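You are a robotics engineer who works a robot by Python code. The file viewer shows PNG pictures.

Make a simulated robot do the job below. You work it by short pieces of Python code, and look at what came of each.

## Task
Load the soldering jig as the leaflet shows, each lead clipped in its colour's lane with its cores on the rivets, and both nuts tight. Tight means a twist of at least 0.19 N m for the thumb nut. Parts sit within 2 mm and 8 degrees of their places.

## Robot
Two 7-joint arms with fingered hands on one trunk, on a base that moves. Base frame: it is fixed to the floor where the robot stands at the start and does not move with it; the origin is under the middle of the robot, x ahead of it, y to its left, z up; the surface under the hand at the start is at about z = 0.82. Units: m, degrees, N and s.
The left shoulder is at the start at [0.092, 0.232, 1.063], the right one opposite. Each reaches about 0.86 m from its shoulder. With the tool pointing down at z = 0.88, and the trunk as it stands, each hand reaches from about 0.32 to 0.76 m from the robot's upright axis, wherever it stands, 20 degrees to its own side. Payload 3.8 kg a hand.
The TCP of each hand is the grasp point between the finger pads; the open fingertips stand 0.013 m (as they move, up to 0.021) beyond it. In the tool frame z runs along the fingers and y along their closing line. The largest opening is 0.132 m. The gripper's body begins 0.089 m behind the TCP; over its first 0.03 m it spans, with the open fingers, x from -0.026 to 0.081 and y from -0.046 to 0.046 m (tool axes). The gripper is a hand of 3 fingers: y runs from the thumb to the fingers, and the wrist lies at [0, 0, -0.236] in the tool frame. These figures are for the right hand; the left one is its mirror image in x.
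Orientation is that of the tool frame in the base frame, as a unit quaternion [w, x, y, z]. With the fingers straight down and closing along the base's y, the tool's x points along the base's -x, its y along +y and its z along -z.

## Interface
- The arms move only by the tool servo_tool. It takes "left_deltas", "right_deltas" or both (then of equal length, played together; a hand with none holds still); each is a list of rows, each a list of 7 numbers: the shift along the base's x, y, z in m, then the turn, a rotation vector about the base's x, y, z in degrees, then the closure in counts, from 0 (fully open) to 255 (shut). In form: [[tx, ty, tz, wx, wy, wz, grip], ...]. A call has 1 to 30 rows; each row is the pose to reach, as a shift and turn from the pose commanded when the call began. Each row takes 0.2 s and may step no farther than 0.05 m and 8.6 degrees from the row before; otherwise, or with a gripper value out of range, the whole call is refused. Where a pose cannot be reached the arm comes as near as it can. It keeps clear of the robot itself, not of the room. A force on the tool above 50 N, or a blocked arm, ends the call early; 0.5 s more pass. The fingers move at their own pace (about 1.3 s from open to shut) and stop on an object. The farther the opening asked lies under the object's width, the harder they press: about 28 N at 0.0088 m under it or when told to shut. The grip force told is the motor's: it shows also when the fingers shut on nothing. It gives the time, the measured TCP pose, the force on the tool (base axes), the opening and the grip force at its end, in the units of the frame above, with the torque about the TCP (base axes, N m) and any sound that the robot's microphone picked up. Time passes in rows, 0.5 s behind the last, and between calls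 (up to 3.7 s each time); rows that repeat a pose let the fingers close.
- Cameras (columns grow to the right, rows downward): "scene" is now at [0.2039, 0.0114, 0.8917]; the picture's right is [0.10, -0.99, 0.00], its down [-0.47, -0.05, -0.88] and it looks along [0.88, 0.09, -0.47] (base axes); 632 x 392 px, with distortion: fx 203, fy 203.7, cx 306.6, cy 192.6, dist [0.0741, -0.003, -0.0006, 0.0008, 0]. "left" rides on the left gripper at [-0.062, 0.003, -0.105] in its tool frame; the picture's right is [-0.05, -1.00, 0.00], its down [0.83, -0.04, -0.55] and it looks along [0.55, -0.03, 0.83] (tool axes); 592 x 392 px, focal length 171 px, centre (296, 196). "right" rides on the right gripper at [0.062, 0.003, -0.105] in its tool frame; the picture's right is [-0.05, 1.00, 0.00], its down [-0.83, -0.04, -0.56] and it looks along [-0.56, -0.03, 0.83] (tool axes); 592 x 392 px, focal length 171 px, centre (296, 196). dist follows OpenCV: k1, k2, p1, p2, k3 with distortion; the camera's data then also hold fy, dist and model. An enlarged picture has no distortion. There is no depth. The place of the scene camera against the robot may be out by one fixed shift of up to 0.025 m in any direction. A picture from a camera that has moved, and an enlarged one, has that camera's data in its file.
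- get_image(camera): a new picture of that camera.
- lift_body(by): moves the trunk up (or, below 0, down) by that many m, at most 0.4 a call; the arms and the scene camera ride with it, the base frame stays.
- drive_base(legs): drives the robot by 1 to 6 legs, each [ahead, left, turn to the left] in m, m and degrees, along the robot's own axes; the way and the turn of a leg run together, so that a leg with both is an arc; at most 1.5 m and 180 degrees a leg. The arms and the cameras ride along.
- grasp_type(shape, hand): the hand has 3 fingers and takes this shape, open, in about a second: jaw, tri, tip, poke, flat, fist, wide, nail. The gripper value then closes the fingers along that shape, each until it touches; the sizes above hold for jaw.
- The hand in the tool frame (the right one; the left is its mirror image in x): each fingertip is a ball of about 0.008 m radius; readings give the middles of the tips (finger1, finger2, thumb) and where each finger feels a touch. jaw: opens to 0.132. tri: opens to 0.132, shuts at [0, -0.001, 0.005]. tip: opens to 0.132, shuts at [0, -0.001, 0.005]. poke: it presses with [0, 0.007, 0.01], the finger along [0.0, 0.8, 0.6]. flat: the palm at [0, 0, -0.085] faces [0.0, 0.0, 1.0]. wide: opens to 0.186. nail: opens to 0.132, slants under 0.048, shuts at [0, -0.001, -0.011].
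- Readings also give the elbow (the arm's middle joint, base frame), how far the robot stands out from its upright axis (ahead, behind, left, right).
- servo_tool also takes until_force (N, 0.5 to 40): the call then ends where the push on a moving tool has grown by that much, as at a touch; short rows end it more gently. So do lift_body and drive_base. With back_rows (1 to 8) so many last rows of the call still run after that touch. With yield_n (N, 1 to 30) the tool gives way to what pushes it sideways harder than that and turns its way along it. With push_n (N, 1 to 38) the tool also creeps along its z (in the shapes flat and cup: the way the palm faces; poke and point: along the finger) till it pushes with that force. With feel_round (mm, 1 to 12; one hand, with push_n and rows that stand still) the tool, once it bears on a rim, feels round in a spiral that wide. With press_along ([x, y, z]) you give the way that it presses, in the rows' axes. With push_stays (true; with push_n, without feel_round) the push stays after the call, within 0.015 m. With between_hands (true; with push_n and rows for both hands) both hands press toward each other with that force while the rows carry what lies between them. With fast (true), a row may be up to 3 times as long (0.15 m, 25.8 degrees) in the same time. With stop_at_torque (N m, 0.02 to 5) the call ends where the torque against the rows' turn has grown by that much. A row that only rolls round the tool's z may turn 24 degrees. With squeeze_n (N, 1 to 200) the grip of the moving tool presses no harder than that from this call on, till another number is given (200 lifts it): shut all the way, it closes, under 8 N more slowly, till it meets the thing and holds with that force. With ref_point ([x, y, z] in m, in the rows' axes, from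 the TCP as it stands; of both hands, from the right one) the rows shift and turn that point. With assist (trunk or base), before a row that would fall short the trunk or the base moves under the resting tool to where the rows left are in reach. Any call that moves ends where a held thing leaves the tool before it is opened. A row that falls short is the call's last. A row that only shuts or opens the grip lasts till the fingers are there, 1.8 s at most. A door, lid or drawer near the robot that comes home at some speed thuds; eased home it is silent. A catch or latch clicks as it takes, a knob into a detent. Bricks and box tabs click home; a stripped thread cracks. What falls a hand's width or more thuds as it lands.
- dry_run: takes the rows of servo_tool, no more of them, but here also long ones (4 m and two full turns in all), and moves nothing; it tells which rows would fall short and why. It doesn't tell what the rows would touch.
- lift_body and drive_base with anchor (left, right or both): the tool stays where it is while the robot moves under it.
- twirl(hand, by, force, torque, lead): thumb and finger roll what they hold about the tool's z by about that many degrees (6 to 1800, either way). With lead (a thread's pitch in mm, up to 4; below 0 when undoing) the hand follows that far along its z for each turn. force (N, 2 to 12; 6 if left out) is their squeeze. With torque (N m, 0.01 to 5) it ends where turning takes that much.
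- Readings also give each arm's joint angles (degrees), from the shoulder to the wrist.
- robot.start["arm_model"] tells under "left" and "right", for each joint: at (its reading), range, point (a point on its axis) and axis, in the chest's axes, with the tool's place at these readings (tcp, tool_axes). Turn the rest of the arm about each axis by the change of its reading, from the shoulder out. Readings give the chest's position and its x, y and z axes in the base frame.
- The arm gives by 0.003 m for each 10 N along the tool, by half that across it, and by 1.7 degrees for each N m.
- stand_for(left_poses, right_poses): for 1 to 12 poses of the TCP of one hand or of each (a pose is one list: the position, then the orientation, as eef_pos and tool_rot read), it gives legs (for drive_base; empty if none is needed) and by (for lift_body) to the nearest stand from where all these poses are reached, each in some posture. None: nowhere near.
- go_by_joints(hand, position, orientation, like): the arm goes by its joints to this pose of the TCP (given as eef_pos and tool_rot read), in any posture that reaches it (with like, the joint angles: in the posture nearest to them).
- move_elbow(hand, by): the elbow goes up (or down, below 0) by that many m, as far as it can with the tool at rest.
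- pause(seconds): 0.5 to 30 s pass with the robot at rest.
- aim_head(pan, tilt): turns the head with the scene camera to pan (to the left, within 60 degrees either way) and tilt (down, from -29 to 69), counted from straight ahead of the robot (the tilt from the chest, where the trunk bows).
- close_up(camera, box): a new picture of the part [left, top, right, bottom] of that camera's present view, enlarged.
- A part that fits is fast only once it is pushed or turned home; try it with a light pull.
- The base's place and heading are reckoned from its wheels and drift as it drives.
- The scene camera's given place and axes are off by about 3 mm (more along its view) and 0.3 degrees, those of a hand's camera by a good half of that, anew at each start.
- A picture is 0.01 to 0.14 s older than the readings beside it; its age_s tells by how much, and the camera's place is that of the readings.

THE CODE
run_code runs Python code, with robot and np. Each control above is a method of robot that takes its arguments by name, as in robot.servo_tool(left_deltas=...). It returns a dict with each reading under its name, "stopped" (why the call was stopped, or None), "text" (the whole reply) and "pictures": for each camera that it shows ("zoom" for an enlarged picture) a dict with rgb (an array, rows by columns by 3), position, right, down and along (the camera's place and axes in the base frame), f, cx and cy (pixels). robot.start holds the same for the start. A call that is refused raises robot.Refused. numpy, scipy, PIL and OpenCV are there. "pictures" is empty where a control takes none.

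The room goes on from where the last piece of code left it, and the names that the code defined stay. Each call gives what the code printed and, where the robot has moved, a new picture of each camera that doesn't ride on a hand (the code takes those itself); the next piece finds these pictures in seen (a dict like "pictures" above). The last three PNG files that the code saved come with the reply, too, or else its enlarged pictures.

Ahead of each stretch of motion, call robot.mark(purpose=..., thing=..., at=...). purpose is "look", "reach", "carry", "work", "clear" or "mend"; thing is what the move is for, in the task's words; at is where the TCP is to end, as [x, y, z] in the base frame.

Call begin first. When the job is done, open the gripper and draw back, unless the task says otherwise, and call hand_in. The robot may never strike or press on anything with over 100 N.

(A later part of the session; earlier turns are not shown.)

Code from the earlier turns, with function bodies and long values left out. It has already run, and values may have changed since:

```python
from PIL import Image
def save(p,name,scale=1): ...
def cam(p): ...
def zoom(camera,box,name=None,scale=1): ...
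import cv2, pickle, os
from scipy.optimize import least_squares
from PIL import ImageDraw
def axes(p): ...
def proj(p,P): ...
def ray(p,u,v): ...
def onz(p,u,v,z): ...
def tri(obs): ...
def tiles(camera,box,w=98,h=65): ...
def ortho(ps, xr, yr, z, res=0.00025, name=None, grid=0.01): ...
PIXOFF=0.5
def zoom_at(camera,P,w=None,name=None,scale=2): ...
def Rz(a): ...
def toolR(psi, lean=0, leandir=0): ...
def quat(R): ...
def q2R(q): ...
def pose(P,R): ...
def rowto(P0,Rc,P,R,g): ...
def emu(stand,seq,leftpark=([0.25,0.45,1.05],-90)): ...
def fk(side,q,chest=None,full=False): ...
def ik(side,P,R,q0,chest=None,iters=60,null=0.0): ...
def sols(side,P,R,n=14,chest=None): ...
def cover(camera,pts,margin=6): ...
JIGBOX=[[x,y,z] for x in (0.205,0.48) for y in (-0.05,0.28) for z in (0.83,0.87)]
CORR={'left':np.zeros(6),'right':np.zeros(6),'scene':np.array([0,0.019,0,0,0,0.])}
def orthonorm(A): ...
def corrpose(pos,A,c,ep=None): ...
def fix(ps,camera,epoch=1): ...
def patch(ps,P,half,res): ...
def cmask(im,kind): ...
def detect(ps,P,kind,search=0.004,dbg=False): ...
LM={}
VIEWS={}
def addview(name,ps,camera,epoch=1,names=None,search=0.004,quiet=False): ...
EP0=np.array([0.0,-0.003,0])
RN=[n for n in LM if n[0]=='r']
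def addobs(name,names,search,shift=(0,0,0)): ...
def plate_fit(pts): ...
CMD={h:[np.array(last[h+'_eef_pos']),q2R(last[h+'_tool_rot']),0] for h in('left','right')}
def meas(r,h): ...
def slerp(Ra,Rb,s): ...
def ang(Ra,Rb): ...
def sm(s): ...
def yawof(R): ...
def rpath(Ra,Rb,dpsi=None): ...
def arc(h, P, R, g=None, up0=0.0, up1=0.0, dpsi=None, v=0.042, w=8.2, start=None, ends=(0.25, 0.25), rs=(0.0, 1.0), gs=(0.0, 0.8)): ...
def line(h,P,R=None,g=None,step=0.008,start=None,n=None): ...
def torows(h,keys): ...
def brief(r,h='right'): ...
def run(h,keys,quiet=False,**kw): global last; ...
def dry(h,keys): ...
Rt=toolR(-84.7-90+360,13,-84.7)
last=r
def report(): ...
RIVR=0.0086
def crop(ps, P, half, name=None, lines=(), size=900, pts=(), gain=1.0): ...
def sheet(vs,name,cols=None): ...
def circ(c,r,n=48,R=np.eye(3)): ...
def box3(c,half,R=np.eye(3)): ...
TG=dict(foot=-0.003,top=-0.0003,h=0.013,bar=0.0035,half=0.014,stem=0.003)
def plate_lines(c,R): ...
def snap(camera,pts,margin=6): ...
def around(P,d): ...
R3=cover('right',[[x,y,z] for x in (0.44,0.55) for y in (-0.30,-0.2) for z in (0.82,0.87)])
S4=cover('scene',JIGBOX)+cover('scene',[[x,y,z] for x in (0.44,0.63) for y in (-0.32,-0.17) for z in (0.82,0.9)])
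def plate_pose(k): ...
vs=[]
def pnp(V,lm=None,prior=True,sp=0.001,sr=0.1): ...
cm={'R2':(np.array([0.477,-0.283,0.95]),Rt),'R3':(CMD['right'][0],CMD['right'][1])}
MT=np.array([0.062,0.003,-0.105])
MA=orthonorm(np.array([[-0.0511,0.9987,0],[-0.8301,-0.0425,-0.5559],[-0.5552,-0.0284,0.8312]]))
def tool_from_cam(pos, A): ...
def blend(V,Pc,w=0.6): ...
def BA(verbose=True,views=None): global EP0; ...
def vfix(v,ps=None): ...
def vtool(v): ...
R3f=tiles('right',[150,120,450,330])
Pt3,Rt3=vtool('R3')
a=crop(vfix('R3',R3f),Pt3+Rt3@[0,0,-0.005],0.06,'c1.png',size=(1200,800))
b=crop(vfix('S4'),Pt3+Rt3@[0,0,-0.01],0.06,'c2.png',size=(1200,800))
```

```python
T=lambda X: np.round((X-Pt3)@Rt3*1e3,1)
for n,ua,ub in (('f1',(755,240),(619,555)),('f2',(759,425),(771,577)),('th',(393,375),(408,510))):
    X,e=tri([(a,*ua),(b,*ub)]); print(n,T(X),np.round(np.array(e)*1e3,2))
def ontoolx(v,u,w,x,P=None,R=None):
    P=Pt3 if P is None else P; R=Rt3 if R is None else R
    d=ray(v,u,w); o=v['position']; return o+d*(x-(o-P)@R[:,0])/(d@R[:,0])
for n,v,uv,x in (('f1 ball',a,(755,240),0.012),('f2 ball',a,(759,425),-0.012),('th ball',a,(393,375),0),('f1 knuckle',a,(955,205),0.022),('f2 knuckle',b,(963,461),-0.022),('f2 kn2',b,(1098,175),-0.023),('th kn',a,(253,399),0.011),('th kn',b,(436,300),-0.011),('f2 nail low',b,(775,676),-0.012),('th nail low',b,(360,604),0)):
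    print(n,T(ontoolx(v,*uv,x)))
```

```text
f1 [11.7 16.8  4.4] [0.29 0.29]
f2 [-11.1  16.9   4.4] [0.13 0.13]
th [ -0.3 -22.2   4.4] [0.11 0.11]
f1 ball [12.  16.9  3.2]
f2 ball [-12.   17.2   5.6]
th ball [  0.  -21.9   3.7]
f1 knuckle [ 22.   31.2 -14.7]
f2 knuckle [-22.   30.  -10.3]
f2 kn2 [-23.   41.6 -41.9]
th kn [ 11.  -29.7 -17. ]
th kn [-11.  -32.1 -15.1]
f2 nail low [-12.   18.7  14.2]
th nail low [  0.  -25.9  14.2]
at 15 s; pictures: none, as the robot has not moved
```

```python
def hv(a): return np.array([np.cos(np.radians(a)),np.sin(np.radians(a)),0])
GC=np.array([0,-0.0005,0.0045])
def plate_grasp(c,hd,lean=9.5,h=0.012):
    R=toolR(hd-90,lean,hd); X=c+hv(hd)*(-0.0004)+[0,0,h]; return X-R@GC,R
cA,hA=plate_pose('A'); Pg,Rg=plate_grasp(cA,hA); print(cA,hA,Pg)
keys=line('right',Pg-0.012*Rg[:,2],Rg,g=238,n=3); keys+=line('right',Pg,Rg,start=keys[-1],n=3)
r=run('right',keys)
```

```text
[ 0.4767554  -0.26116723  0.82723863] -84.69850646692468 [ 0.47683263 -0.26199951  0.84359439]
t 16.7 stop: None | pos [ 0.4778 -0.2626  0.8436] err mm [ 1.  -0.6  0. ] rot err [ 0.1  0.1 -0.4] F [0.1, 0.2, 1.4] M [0.0, -0.01, 0.02] w 0.0093 gf 0.0
   tips [[0.0117, 0.0122, 0.0044], [-0.0118, 0.0119, 0.0047], [-0.0001, -0.0134, 0.0044]] q [84.5, 106.3, -62.3, 98.7, -68.1, 75.2, -60.7]
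   > right_touch: [[0.0081, 0.0102, 0.014], -, -]
   > right joints allow a turn about the tool's z of: [230.0, -110.0]
at 17 s; pictures: scene
```

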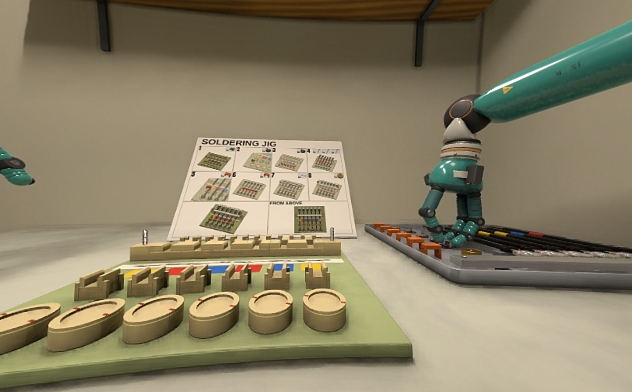

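```python
def look(camera,P,d,blend_cmd=True):
    ps=cover(camera,around(P,d),2)
    V=dict(cam=camera,epoch=1,pos=np.array(ps[0]['position']),A=orthonorm(axes(ps[0])),obs={},ps=ps)
    if camera=='right' and blend_cmd: blend(V,CMD['right'][0])
    return V
Vr=look('right',cA+[0,0,0.01],0.025); Vs=look('scene',cA+[0,0,0.01],0.03)
print(vtool(Vr)[0]-CMD['right'][0])
sheet([crop(vfix(V),cA+[0,0,0.01],0.03,lines=plate_lines(cA,Rz(hA)),size=750,gain=1.4) for V in (Vr,Vs)],'c1.png')
```

```text
[-8.44358817e-04 -3.85818236e-04 -2.14690245e-05]
at 17 s; pictures: c1.png
```

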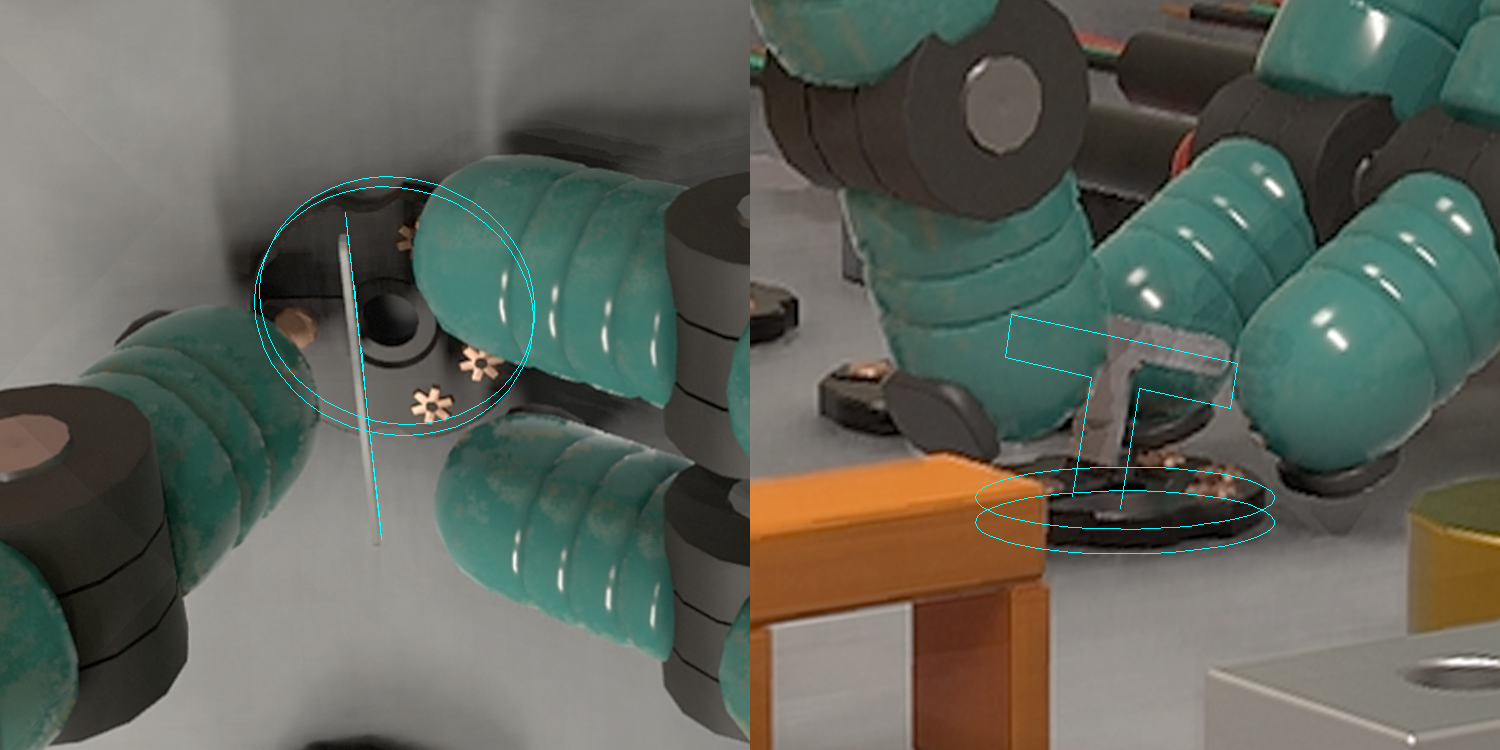

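```python
P1=Pg+[0,0,0.0008]
keys=[(P1,Rg,238),(P1,Rg,255)]
r=run('right',keys,squeeze_n=8)
robot.mark(purpose="carry", thing="plate 1 to the leftmost nest", at=[0.2373,0.2069,0.863])
r=run('right',line('right',P1+[0,0,0.024],step=0.008))
```

```text
t 17.7 stop: None | pos [ 0.4773 -0.2622  0.8453] err mm [ 0.5 -0.2  0.9] rot err [ 0.2  0.2 -0.5] F [-1.3, 0.2, 0.2] M [-0.01, -0.02, 0.01] w 0.0003 gf 8.2
   tips [[0.0121, 0.0085, 0.005], [-0.012, 0.0087, 0.0055], [-0.0002, -0.0081, 0.0038]] q [84.6, 106.3, -62.2, 98.7, -68.0, 75.3, -60.7]
   > right_touch: [[0.0123, 0.0015, 0.004], [-0.0112, 0.0026, 0.0045], [-0.0005, -0.0001, 0.0048]]
   > right joints allow a turn about the tool's z of: [230.0, -110.0]
t 18.9 stop: None | pos [ 0.476  -0.2618  0.8687] err mm [-0.8  0.2  0.3] rot err [ 0.2  0.2 -0.5] F [0.8, -0.5, -0.3] M [0.01, 0.02, -0.06] w 0.0011 gf 8.0
   tips [[0.0121, 0.0085, 0.005], [-0.012, 0.0087, 0.0055], [-0.0007, -0.0071, 0.0033]] q [86.2, 107.1, -60.2, 98.3, -67.2, 79.0, -60.4]
   > right_touch: [[0.0116, 0.0019, 0.0043], [-0.0124, 0.0014, 0.0039], [-0.0002, -0.0013, 0.0033]]
   > right joints allow a turn about the tool's z of: [230.0, -110.0]
at 19 s; pictures: scene
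```

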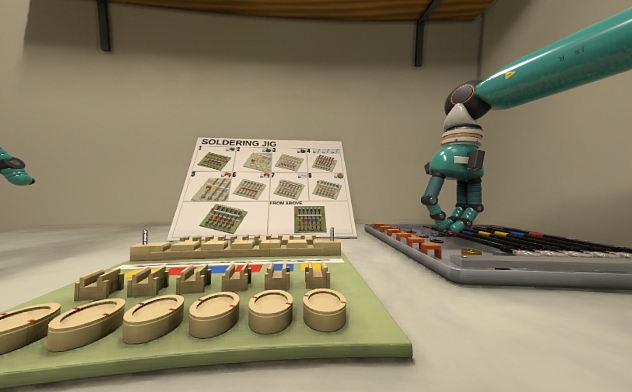

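```python
c1=cA+[0,0,0.0248]
Vr=look('right',c1+[0,0,0.01],0.025); Vs=look('scene',c1+[0,0,0.01],0.03)
print(vtool(Vr)[0]-CMD['right'][0])
sheet([crop(vfix(V),c1+[0,0,0.01],0.03,lines=plate_lines(c1,Rz(hA)),size=750,gain=1.4) for V in (Vr,Vs)],'c1.png')
```

```text
[-4.56267613e-05 -5.02906942e-04 -1.30865426e-04]
at 19 s; pictures: c1.png
```

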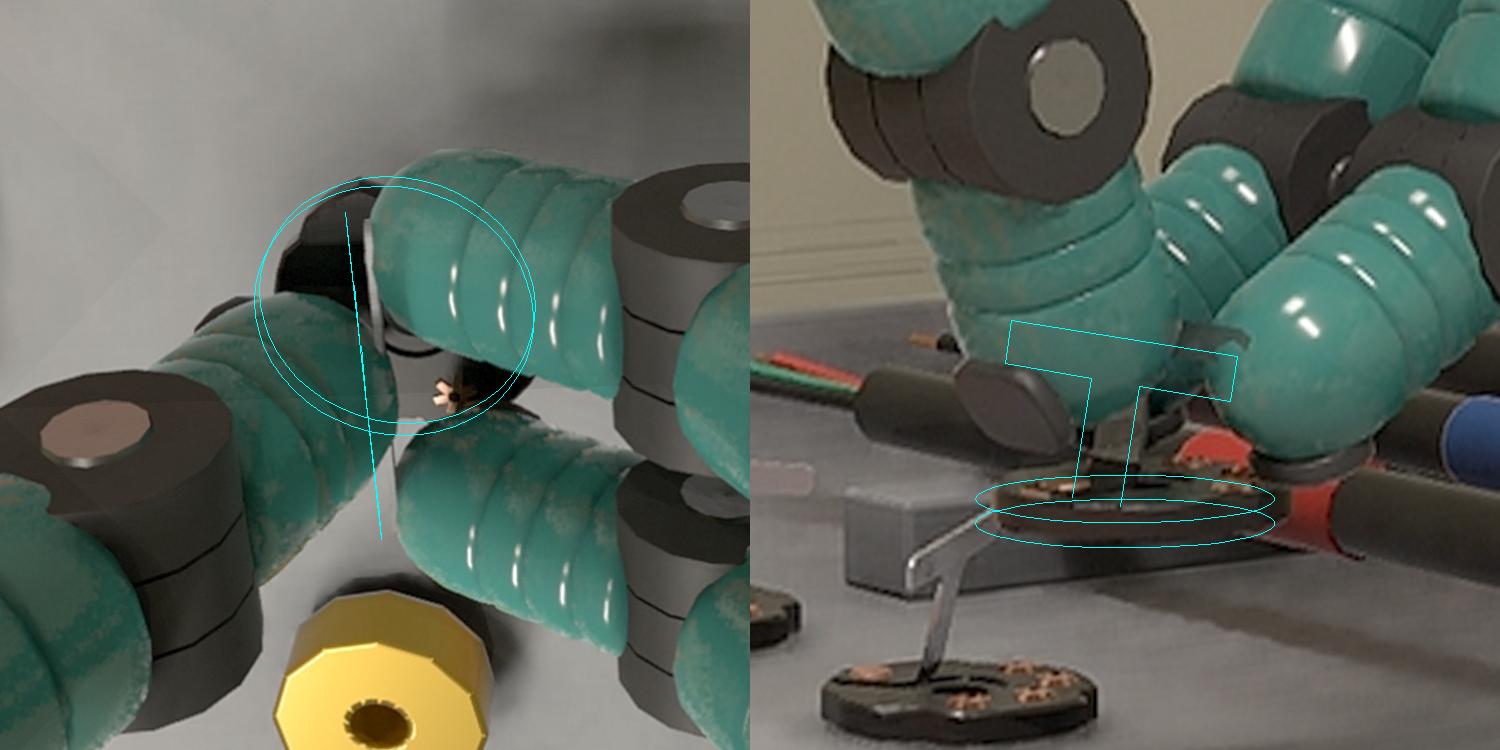

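```python
DZ=0.0009
PIT=Rg.T@(cA+[0,0,DZ]+hv(hA)*0.0015-P1); print(PIT)
def nest(i): return (LM['m%da'%i]+LM['m%db'%i])/2
dm=np.mean([LM['m%da'%i]-LM['m%db'%i] for i in range(6)],0); HN=np.degrees(np.arctan2(dm[1],dm[0]))-90; print(HN)
Rp=toolR(HN-90,9.5,HN); Pp=nest(0)+[0,0,DZ]-Rp@PIT
keys=arc('right',Pp+[0,0,0.02],Rp,up0=0.08,up1=0.07,ends=(0.25,0.4)); keys+=line('right',Pp+[0,0,0.007],start=keys[-1],n=2)
print(len(keys)); dry('right',keys)
r=run('right',keys)
```

```text
[-1.44863645e-17  3.33800915e-03  1.59232082e-02]
-20.139110216520606
18
every row is in reach
t 23.0 stop: None | pos [0.2372 0.2068 0.8695] err mm [ 0.5 -0.4 -0.8] rot err [-0.3  0.3 -0. ] F [0.5, 0.9, -1.0] M [0.03, 0.02, 0.01] w 0.0001 gf 8.0
   tips [[0.0119, 0.0041, 0.0043], [-0.0128, 0.0033, 0.004], [-0.0006, -0.005, 0.0025]] q [115.8, 32.4, -66.2, 98.7, -81.5, 92.0, -47.4]
   > right joints allow a turn about the tool's z of: [260.0, -120.0]
   > heard: thud
at 23 s; pictures: scene
```

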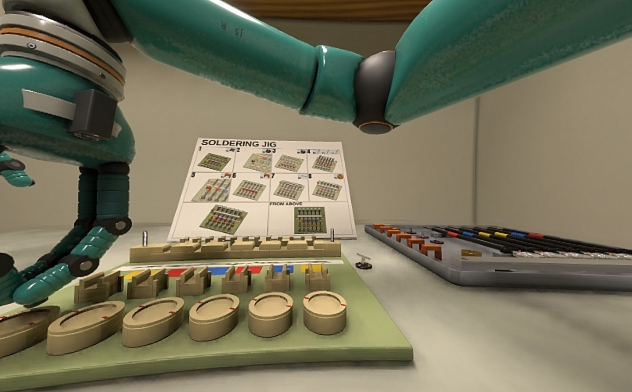

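```python
JN=[n for n in LM if n[0] in 'pm']
def jigview(name,camera,pts=None,names=None,search=0.003):
    ps=cover(camera,pts if pts is not None else JIGBOX,2)
    addview(name,ps,camera,names=JN if names is None else names,search=search,quiet=True)
    if camera=='right': blend(VIEWS[name],CMD['right'][0])
    print(name,list(VIEWS[name]['obs']))
    return VIEWS[name]
Vr=jigview('R4','right',[[x,y,z] for x in (0.21,0.365) for y in (0.0,0.235) for z in (0.83,0.87)])
BA(); print(vtool(Vr)[0]-CMD['right'][0])
n0=nest(0); Vs=look('scene',n0+[0,0,0.01],0.03); Vl=look('left',n0+[0,0,0.01],0.03)
L=[circ(n0,0.013),(circ(n0+[0,0,0.007],0.012),(255,255,0))]
sheet([crop(vfix(V),n0+[0,0,0.008],0.025,lines=L,size=600,gain=1.3) for V in (Vr,Vs,Vl)],'c1.png')
```

```text
R4 ['p0', 'm0a', 'm0b', 'p1', 'm1b', 'p2', 'm2b', 'p3', 'p4']
left [ 1.45 -1.63 -1.01] [ 0.079  0.183 -0.072] sd [0.56 0.89 1.  ] [0.054 0.058 0.056]
right [-0.13 -1.66 -1.23] [-0.27   0.007 -0.04 ] sd [0.39 0.66 1.02] [0.045 0.044 0.05 ]
scene [11.33 18.68 -1.28] [ 0.092 -0.339 -0.033] sd [0.42 1.32 0.55] [0.245 0.084 0.059]
L0 35 med 0.05 max 0.31 [ 0.15 -0.06  0.23] [ 0.002 -0.005 -0.049]
R0 41 med 0.05 max 0.17 [ 0.16 -0.25  0.53] [-0.018 -0.031  0.019]
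L1 18 med 0.04 max 0.24 [ 0.14 -0.36 -0.29] [-0.002 -0.004  0.049]
R1 37 med 0.05 max 0.18 [-0.24 -0.1  -0.04] [ 0.034 -0.013  0.003]
S2 12 med 0.04 max 0.09 [ 0.   -0.02 -0.01] [ 0.002 -0.002  0.002]
R2 31 med 0.07 max 1.61 [0.23 0.32 0.29] [-0.039  0.015 -0.008]
L2 17 med 0.12 max 0.25 [-0.13  0.22 -0.06] [ 0.006  0.024 -0.007]
S3 12 med 0.04 max 0.08 [-0.02  0.02  0.02] [-0.    -0.    -0.001]
R3 14 med 0.03 max 0.05 [-0.13  0.02 -0.43] [ 0.001 -0.003  0.006]
S4 12 med 0.04 max 0.09 [ 0.01  0.   -0.01] [-0.001  0.    -0.   ]
R4 9 med 0.06 max 2.41 [-0.07 -0.26 -0.15] [ 0.003  0.032 -0.023]
[-0.00016062 -0.00013409  0.00052109]
at 23 s; pictures: c1.png
```

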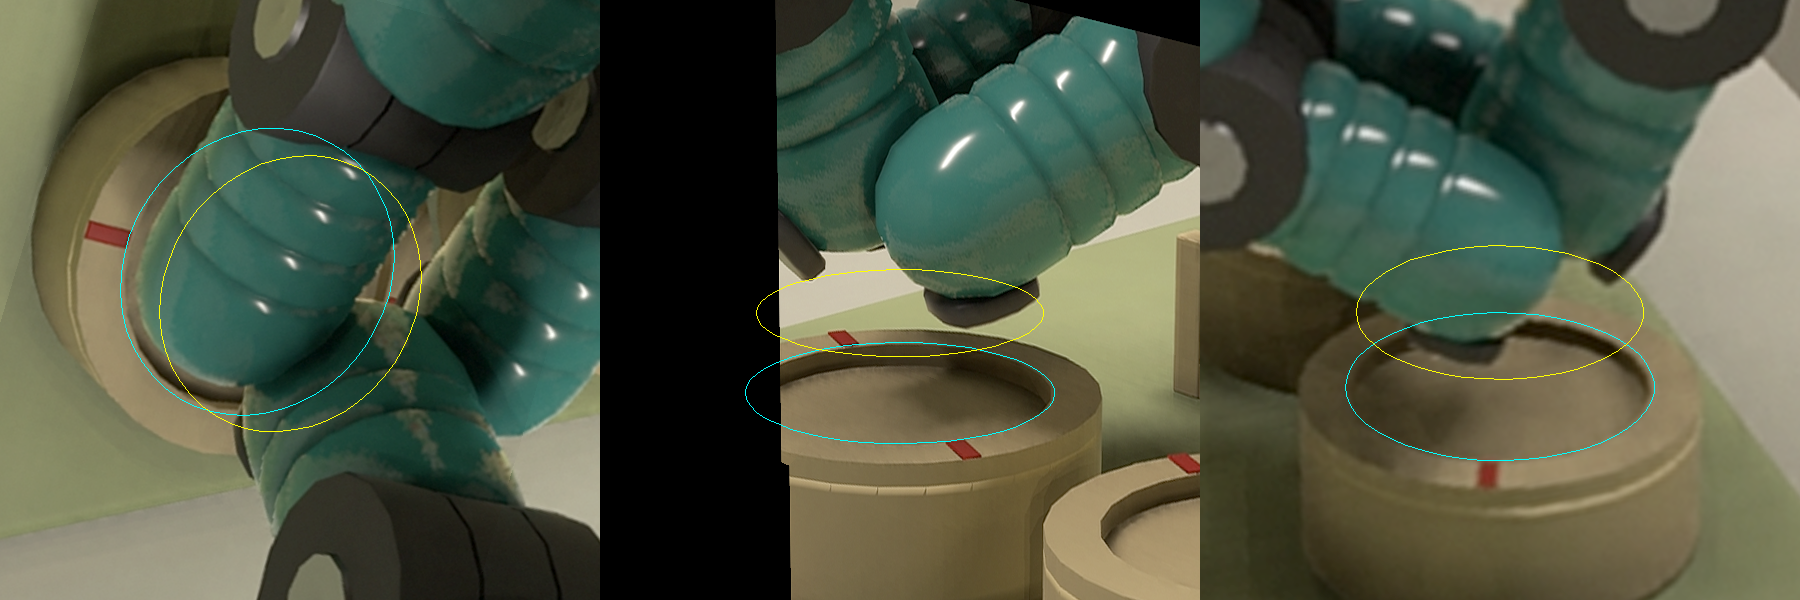

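```python
ps_=fix(robot.get_image(camera='scene')['pictures']['scene'],'scene')
X=onz(ps_,363,266,0.823); print(X)
Vs=look('scene',X+[0,0,0.005],0.03); Vl=look('left',X,0.03); Vr=look('right',X,0.04)
sheet([crop(vfix(V),X+[0,0,0.004],0.03,size=600,gain=1.3) for V in (Vr,Vs,Vl)],'c1.png')
p=robot.get_image(camera='right')['pictures']['right']; save(p,'right.png',2)
```

```text
[ 0.38416292 -0.0765075   0.823     ]
at 23 s; pictures: c1.png, right.png
```

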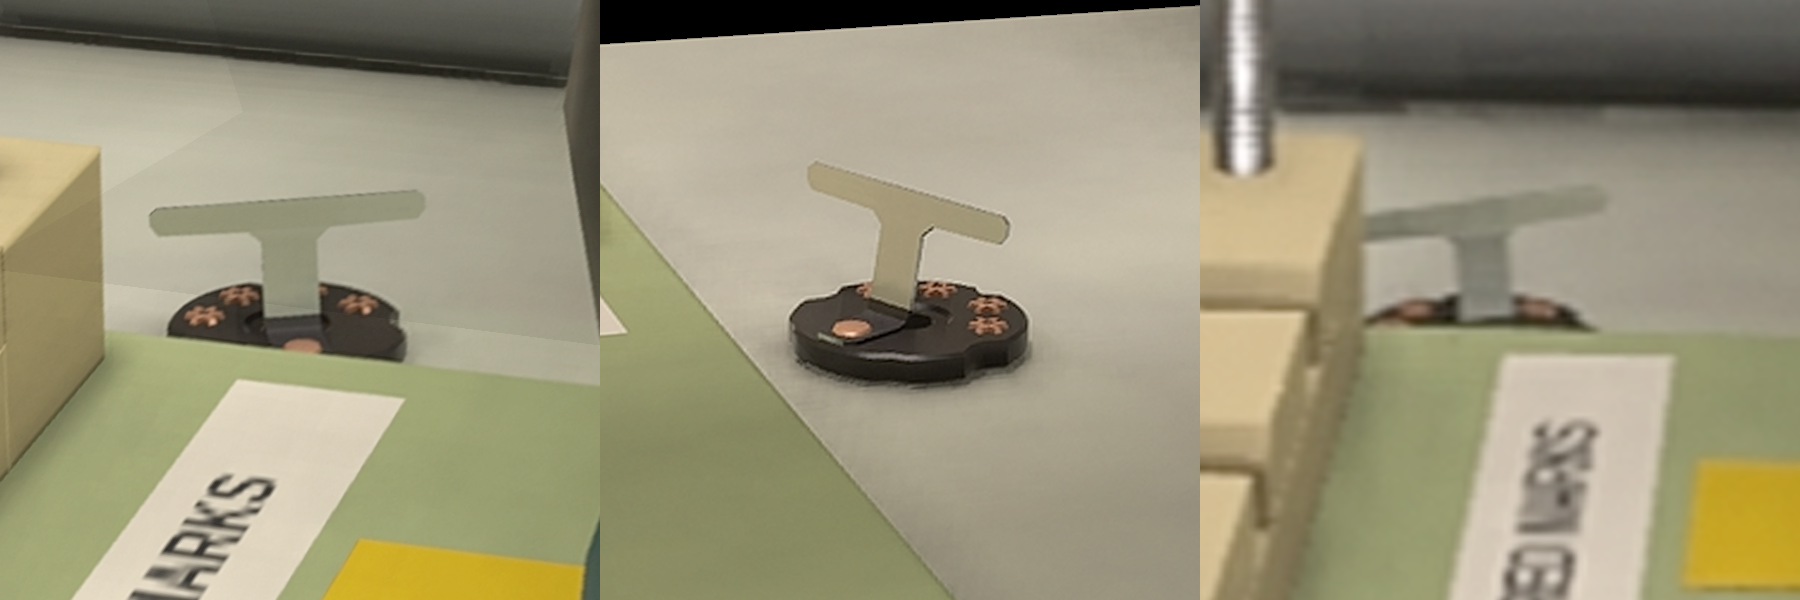

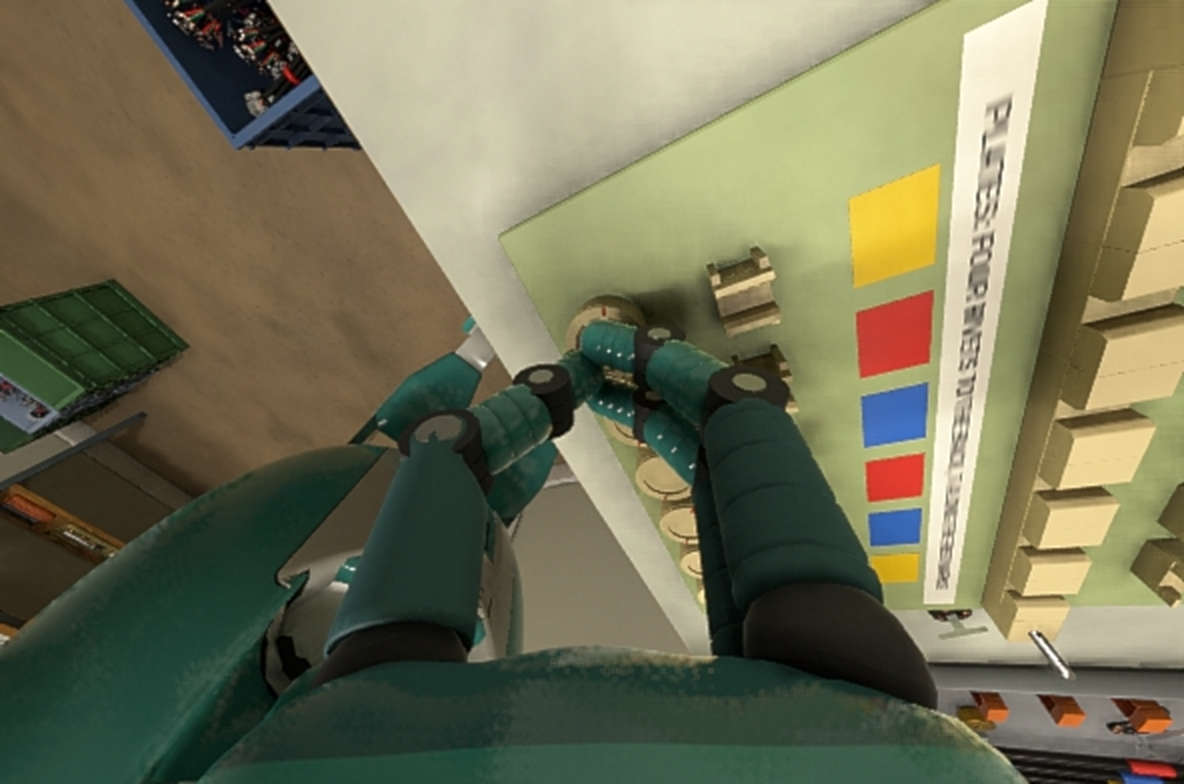

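```python
va,vb=[crop(vfix(V),X+[0,0,0.004],0.03,size=600) for V in (Vr,Vs)]
e1,r1=tri([(va,153,220),(vb,210,177)]); e2,r2=tri([(va,422,204),(vb,407,230)]); print(e1,r1,e2,r2,np.linalg.norm(e1-e2))
d=e1-e2; hA=np.degrees(np.arctan2(d[1],d[0]))-90; cA=(e1+e2)/2+hv(hA)*0.0003-[0,0,0.0123]; print(cA,hA)
TG.update(foot=-0.0032,top=0.0,h=0.0137,bar=0.0028)
sheet([crop(vfix(V),cA+[0,0,0.004],0.022,size=600,gain=1.3,lines=plate_lines(cA,Rz(hA))) for V in (Vr,Vs,Vl)],'c1.png')
```

```text
[ 0.39762476 -0.07086894  0.83632731] [np.float64(0.0002049048366820491), np.float64(0.00020490483668205166)] [ 0.37380031 -0.08411032  0.83620378] [np.float64(0.0004822758967089586), np.float64(0.00048227589670886905)] 0.027257179068372522
[ 0.38585827 -0.07775185  0.82396554] -60.9351672976498
at 23 s; pictures: c1.png
```

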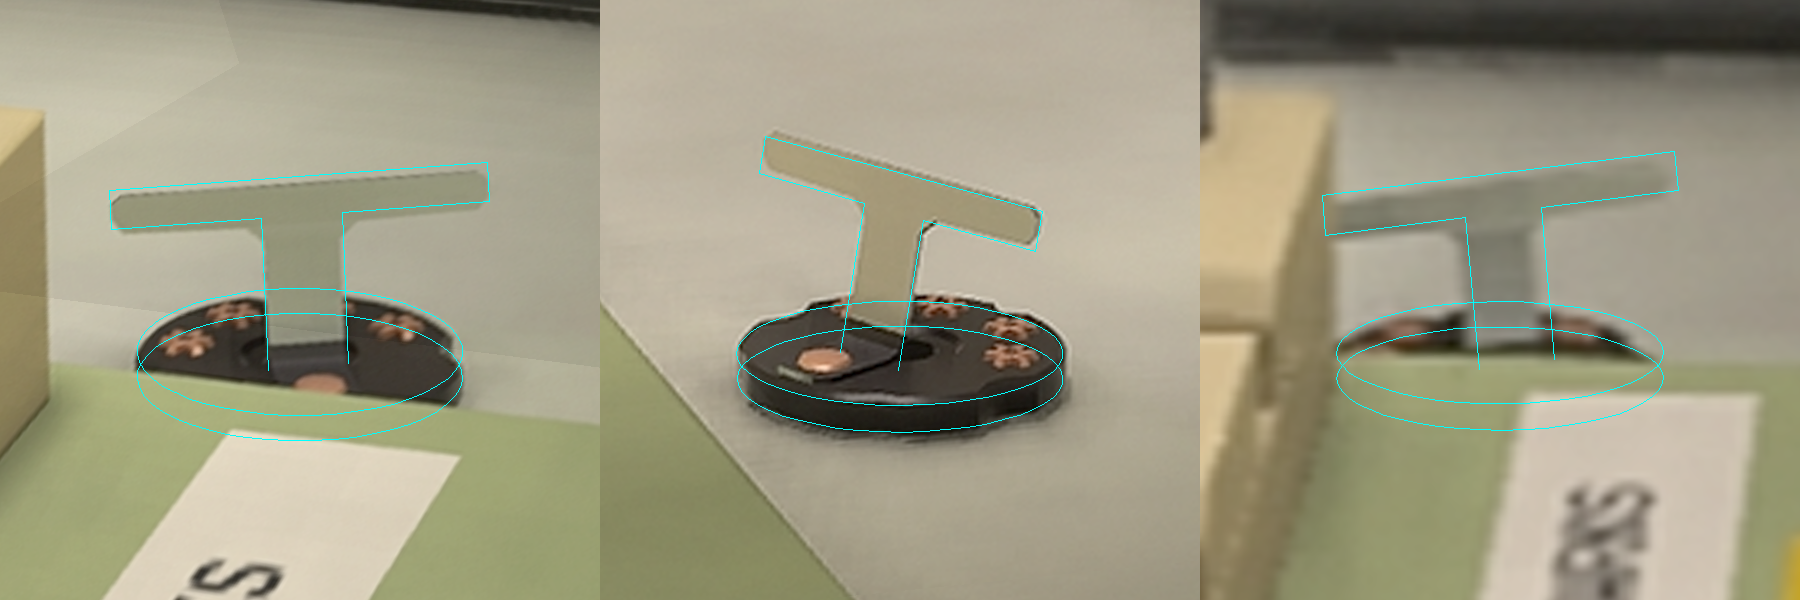

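```python
VIEWS['R4']['obs'].pop('m0b',None); VIEWS['R2']['obs']={n:o for n,o in VIEWS['R2']['obs'].items() if n[0]!='m'}
BA(False)
def jigframe():
    global JO,JR,JYAW
    N=np.array([nest(i) for i in range(6)]); Pp_=np.array([LM['p%d'%i] for i in range(6)])
    d=(N[0]-N[5])+(Pp_[0]-Pp_[5]); JYAW=np.degrees(np.arctan2(d[1],d[0]))-90; JR=Rz(JYAW)
    JO=N.mean(0); JO[2]=Pp_[:,2].mean()
    print('jig',np.round(JO,4),round(JYAW,2),np.round((N-JO)@JR*1e3,1).tolist(),np.round((Pp_-JO)@JR*1e3,1).tolist())
jigframe()
def J(u,v,w): return JO+JR@np.array([u,v,w])*1e-3
def toJ(X): return np.round((np.asarray(X)-JO)@JR*1e3,1)
def jortho(ps,ur,vr,w,res,name=None,grid=5,gain=1.3):
    # top view in the jig's frame (mm)
    ps2=[dict(p,position=(p['position']-JO)@JR,right=p['right']@JR,down=p['down']@JR,along=p['along']@JR) for p in ps]
    out=ortho(ps2,(ur[0]*1e-3,ur[1]*1e-3),(vr[0]*1e-3,vr[1]*1e-3),w*1e-3,res*1e-3)
    im=Image.fromarray((255*(out/255.)**(1/gain)).astype(np.uint8)); d=ImageDraw.Draw(im)
    for u in np.arange(np.ceil(ur[0]/grid)*grid,ur[1],grid):
        y=(ur[1]-u)/res; d.text((2,y-5),'%d'%u,fill=(0,0,255))
        for v in np.arange(np.ceil(vr[0]/grid)*grid,vr[1],grid):
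            x=(vr[1]-v)/res; d.point([(x,y),(x+1,y),(x-1,y),(x,y+1),(x,y-1)],fill=(0,0,255))
    for v in np.arange(np.ceil(vr[0]/grid)*grid,vr[1],grid): d.text(((vr[1]-v)/res-10,2),'%d'%v,fill=(0,0,255))
    if name: im.save(name)
    return im
sheet([jortho(vfix(v),(145,235),(-155,-85),24,0.12) for v in ('L0','R1','L1')],'c1.png')
sheet([jortho(vfix(v),(35,70),(-125,-85),22,0.07) for v in ('L0','R1','L1')],'c2.png')
```

```text
jig [0.24   0.1017 0.8322] 1.53 [[0.0, 104.8, 14.1], [0.0, 62.9, 14.0], [0.0, 20.9, 14.0], [-0.0, -21.0, 13.9], [-0.0, -62.9, 13.9], [0.0, -104.8, 13.8]] [[105.3, 104.8, 0.0], [105.3, 62.8, 0.0], [105.3, 20.9, 0.0], [105.2, -21.0, -0.0], [105.2, -63.0, -0.0], [105.3, -104.9, -0.0]]
at 23 s; pictures: c1.png, c2.png
```

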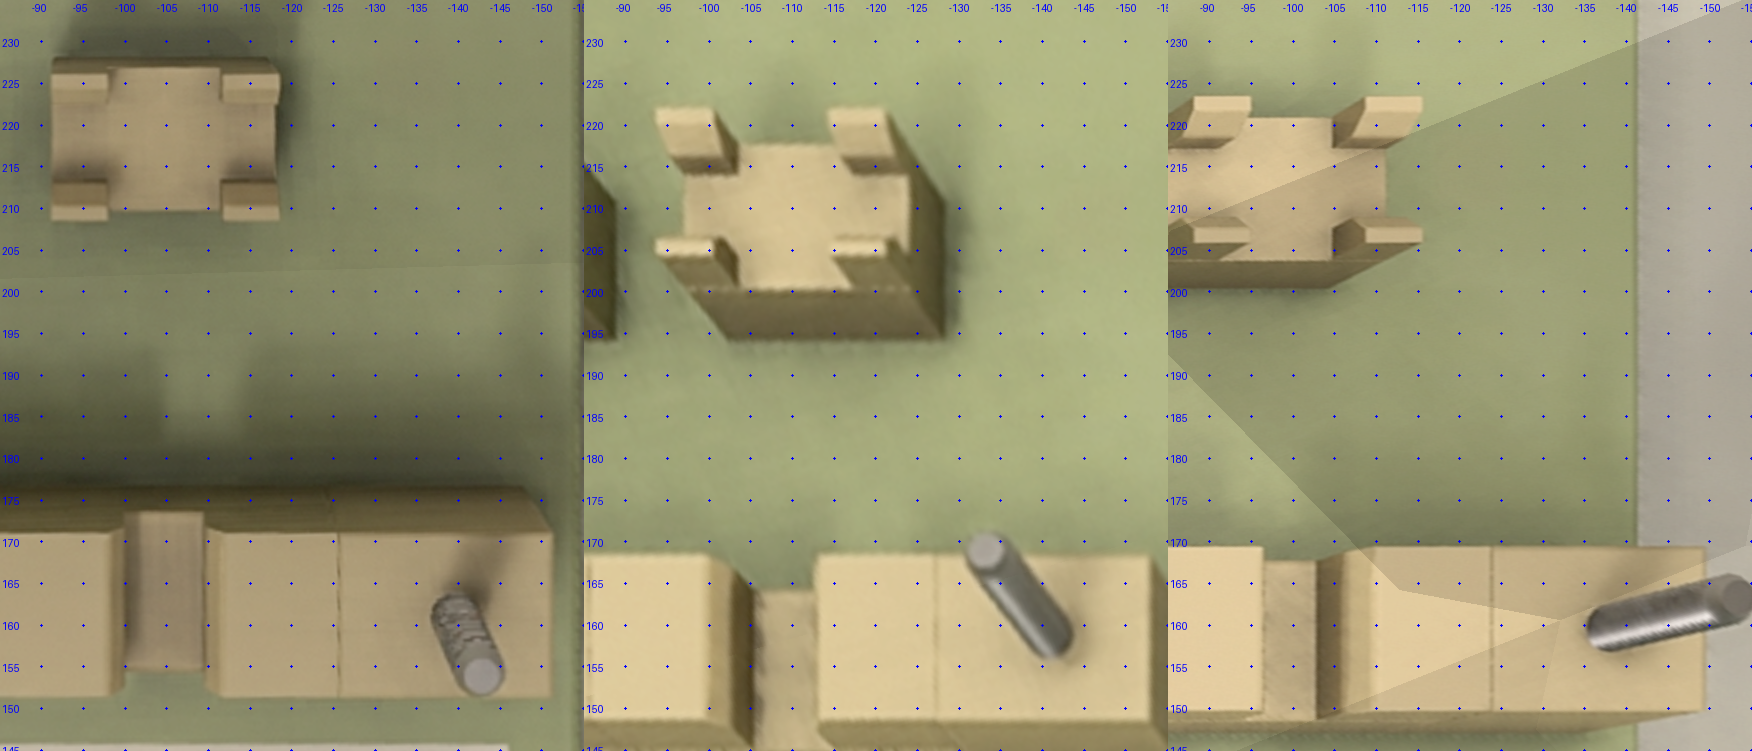

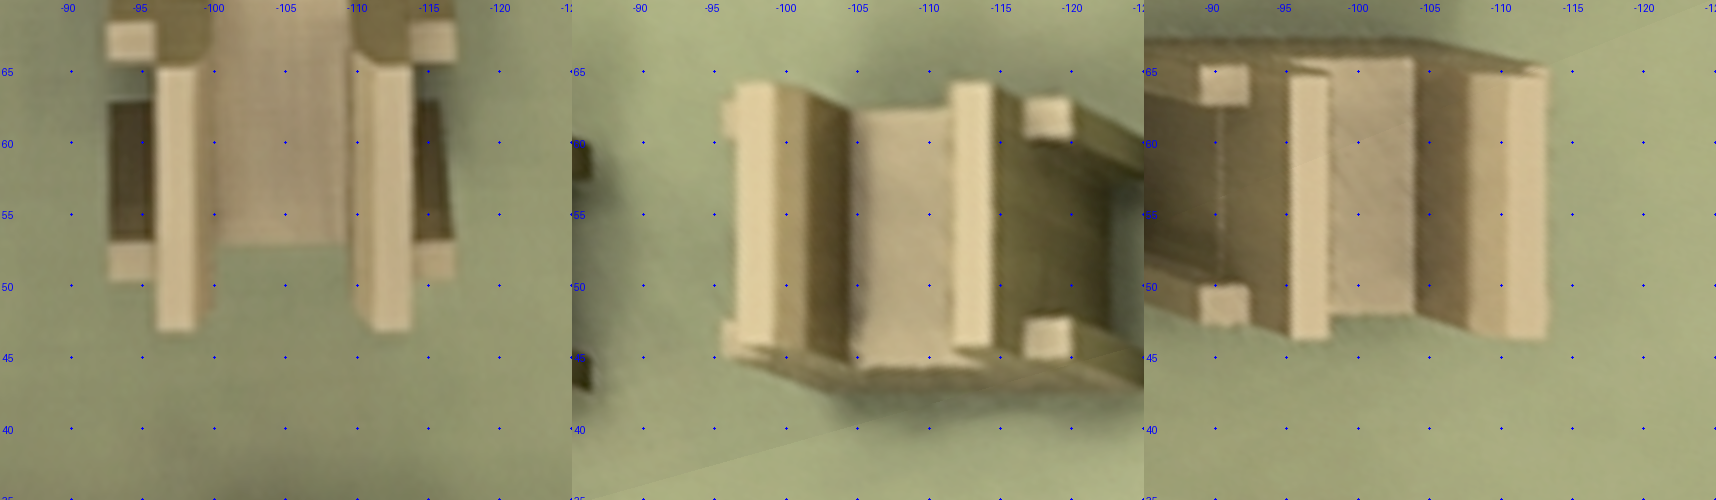

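```python
def jtri(picks,ur,vr,w,res):
    A=np.zeros((3,3));b_=np.zeros(3);R_=[]
    for v,(x,y) in picks.items():
        o=vfix(v)[0]['position']; d=J(ur[1]-y*res,vr[1]-x*res,w)-o; d/=np.linalg.norm(d); M=np.eye(3)-np.outer(d,d);A+=M;b_+=M@o;R_.append((o,d))
    X=np.linalg.solve(A,b_); return toJ(X).tolist(),[round(1e3*np.linalg.norm(np.cross(X-o,d)),2) for o,d in R_]
A1=((145,235),(-155,-85),24,0.12); A2=((35,70),(-125,-85),22,0.07)
for n,pk,A_ in [('rail corner',{'L0':(552,697),'R1':(566,720),'L1':(537,711)},A1),('stud top',{'L0':(482,676),'R1':(401,550),'L1':(569,597)},A1),
 ('groove floor back left/right',{'L0':(204,512),'R1':(229,590)},A1),('groove floor back left',{'L0':(126,512),'R1':(171,590),'L1':(95,562)},A1),
 ('post FL top outer',{'L0':(52,220),'R1':(72,254),'L1':(26,242)},A1),('post BR top outer',{'L0':(279,74),'R1':(302,108),'L1':(254,97)},A1),('post FR top inner',{'L0':(222,207),'R1':(244,240),'L1':(198,228)},A1),
 ('pocket floor FR',{'R1':(326,289),'L1':(217,261)},A1),('post BR foot inner',{'R1':(266,173),'L1':(164,147)},A1),
 ('wall top FL',{'L0':(157,330),'R1':(165,345),'L1':(148,339)},A2),('wall top BR',{'L0':(412,67),'R1':(420,83),'L1':(403,76)},A2),
 ('floor FL',{'L0':(214,244),'R1':(280,366)},A2),('floor FR',{'L0':(352,244),'L1':(270,314)},A2),('rib FR',{'L0':(435,262),'R1':(476,338)},A2),('rib BR',{'L0':(434,42),'R1':(476,118)},A2),('rib FL',{'L0':(132,262),'L1':(80,305)},A2)]:
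    print(n,jtri(pk,*A_))
print('plate A',toJ(cA))
sheet([jortho(vfix(v),(140,180),(120,160),35,0.08) for v in ('L0','R0','L1','L2')],'c1.png')
```

```text
rail corner ([150.1, -151.9, 20.7], [np.float64(0.05), np.float64(0.06), np.float64(0.05)])
stud top ([160.2, -139.9, 41.7], [np.float64(0.13), np.float64(0.05), np.float64(0.11)])
groove floor back left/right ([169.9, -109.0, 13.5], [np.float64(1.22), np.float64(1.22)])
groove floor back left ([169.7, -101.1, 13.9], [np.float64(1.16), np.float64(0.63), np.float64(1.05)])
post FL top outer ([207.7, -91.1, 18.7], [np.float64(0.09), np.float64(0.05), np.float64(0.04)])
post BR top outer ([225.5, -119.0, 18.5], [np.float64(0.05), np.float64(0.06), np.float64(0.06)])
post FR top inner ([209.3, -112.0, 18.8], [np.float64(0.05), np.float64(0.04), np.float64(0.02)])
pocket floor FR ([207.7, -119.0, 11.3], [np.float64(0.02), np.float64(0.02)])
post BR foot inner ([221.6, -111.9, 12.1], [np.float64(0.0), np.float64(0.0)])
wall top FL ([46.1, -96.0, 20.8], [np.float64(0.03), np.float64(0.01), np.float64(0.02)])
wall top BR ([64.5, -113.9, 20.8], [np.float64(0.04), np.float64(0.06), np.float64(0.04)])
floor FL ([46.1, -100.1, 11.9], [np.float64(0.08), np.float64(0.08)])
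floor FR ([46.0, -110.1, 11.6], [np.float64(0.05), np.float64(0.05)])
rib FR ([47.4, -115.8, 15.8], [np.float64(0.08), np.float64(0.08)])
rib BR ([63.1, -115.8, 15.7], [np.float64(0.06), np.float64(0.06)])
rib FL ([47.4, -94.2, 15.6], [np.float64(0.07), np.float64(0.07)])
plate A [ 141.  -183.2   -8.2]
at 23 s; pictures: none, as the robot has not moved
```

```python
def ball_outline(o,c,r,n=40):
    a=c-o; d=np.linalg.norm(a); a=a/d; e1=np.cross(a,[0.1,0.2,1]); e1/=np.linalg.norm(e1); e2=np.cross(a,e1)
    t=np.linspace(0,2*np.pi,n+1); rr=r*np.sqrt(1-r*r/d/d); return c-a*r*r/d+rr*(np.cos(t)[:,None]*e1+np.sin(t)[:,None]*e2)
def tip_lines(V,P,R,tips,dz=0):
    o=vfix(V)[0]['position']; return [(ball_outline(o,P+R@(np.array(t)+[0,0,dz]),r),(255,0,255)) for t,r in zip(tips,(0.00775,0.00775,0.0085))]
P4,R4=vtool('R4'); tp=last['right_fingertips']
Vs=look('scene',n0+[0,0,0.015],0.03); Vl=look('left',n0+[0,0,0.015],0.03)
sheet([crop(vfix(V),P4+R4@[0,0,0.008],0.025,lines=tip_lines(V,P4,R4,tp)+[circ(nest(0),0.0128),circ(nest(0),0.017)],size=600,gain=1.3) for V in (VIEWS['R4'],Vs,Vl)],'c1.png')
```

```text
at 23 s; pictures: c1.png
```

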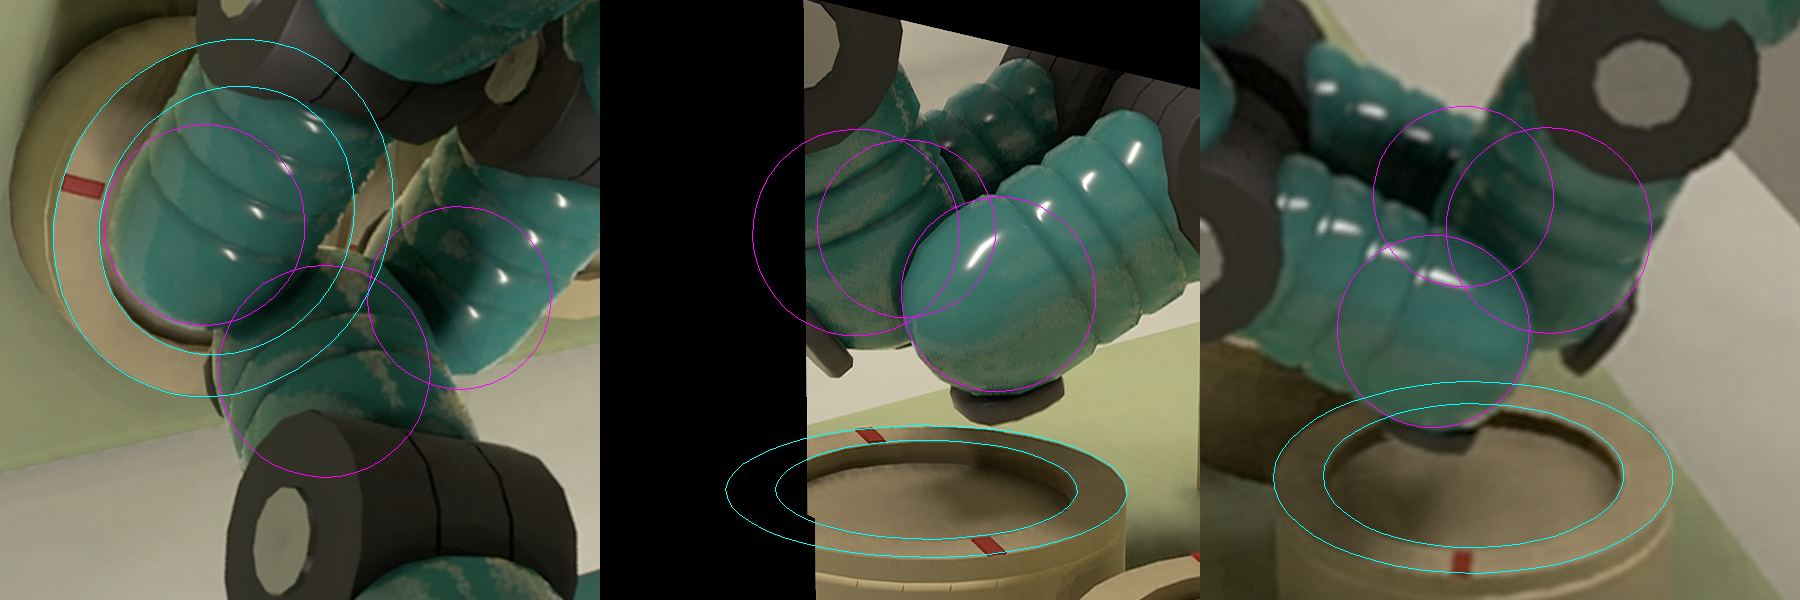

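```python
DZ=0.0003
def plate_grasp(c,hd,dyaw=0,clear=0.0006):
    R=toolR(hd+90+dyaw); return c+hv(hd)*(-0.0006)+[0,0,0.0143+clear+DZ],R
Pg,Rg=plate_grasp(cA,hA,4)
robot.mark(purpose="mend", thing="dropped plate 1", at=Pg.tolist())
keys=arc('right',Pg+[0,0,0.024],Rg,g=233,up0=0.07,up1=0.10,dpsi=(hA+94)-(HN-90+360),w=8.4,ends=(0.3,0.3)); print(len(keys)); dry('right',keys)
r=run('right',keys)
```

```text
29
right hand would fall short: row 24, 25, 26, 27, 28, 29 (row 24: joint 6, 7 at its end (1 is at the shoulder); short by 0.004 m and 72.0 degrees; another posture of the arm reaches the last pose; with assist the robot looks for a place from which the rows are in reach)
t 29.1 stop: None | pos [ 0.3862 -0.0764  0.8622] err mm [ 0.6  0.8 -1. ] rot err [-0.1 -0.4 -0.3] F [0.4, -0.3, -0.4] M [0.0, -0.01, 0.0] w 0.01 gf 0.2
   tips [[0.0118, 0.0127, 0.0052], [-0.0113, 0.013, 0.0045], [0.0006, -0.0141, 0.0044]] q [113.1, 85.4, -75.9, 121.0, -79.9, 85.8, 138.9]
   > right joints allow a turn about the tool's z of: [30.0, -310.0]
at 29 s; pictures: scene
```

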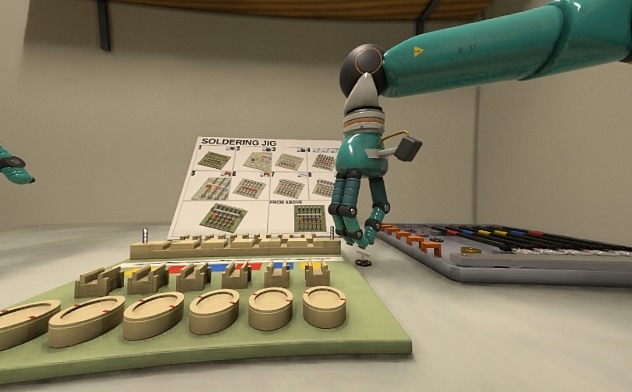

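```python
RIVS=[(RIVR,a) for a in (-68,-25,25,68)]
def find_plate(V,c,hd,search=0.003):
    ps=vfix(V); pts={}
    for j,(rr,a) in enumerate(RIVS):
        X=detect(ps,c+rr*hv(hd+a)+[0,0,0.0003],'rivet',search)
        if X is not None: pts[j]=X
    X=detect(ps,c+0.0083*hv(hd+180)+[0,0,0.001],'rivet',search)
    if X is not None: pts[4]=X
    if len(pts)<2: print('rivets found',list(pts)); return None
    RV=RIVS+[(SR[0],SR[1])]
    f=lambda x: np.concatenate([(x[:2]*1e-3+RV[j][0]*hv(x[2]+RV[j][1])[:2]-X[:2])*1e3*(0.3 if j==4 else 1) for j,X in pts.items()])
    s=least_squares(f,[c[0]*1e3,c[1]*1e3,hd]); print('rivets',list(pts),'res',np.round(np.abs(s.fun).max(),2),'shift',np.round(s.x-[c[0]*1e3,c[1]*1e3,hd],2))
    return np.array([s.x[0]*1e-3,s.x[1]*1e-3,c[2]]),s.x[2]
SR=(0.0083,180)
Vr=look('right',cA+[0,0,0.01],0.025); Vs=look('scene',cA+[0,0,0.02],0.035)
print(np.round((vtool(Vr)[0]-CMD['right'][0])*1e3,2))
c2,h2=find_plate(Vr,cA,hA)
P_,R_=vtool(Vr)
sheet([crop(vfix(V),cA+[0,0,0.015],0.035,lines=plate_lines(c2,Rz(h2))+tip_lines(V,P_,R_,last['right_fingertips']),size=750,gain=1.4) for V in (Vr,Vs)],'c1.png')
```

```text
[0.32 0.01 0.03]
rivets [0, 1, 2, 3, 4] res 0.32 shift [ 1.49 -1.11 -0.54]
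at 29 s; pictures: c1.png
```

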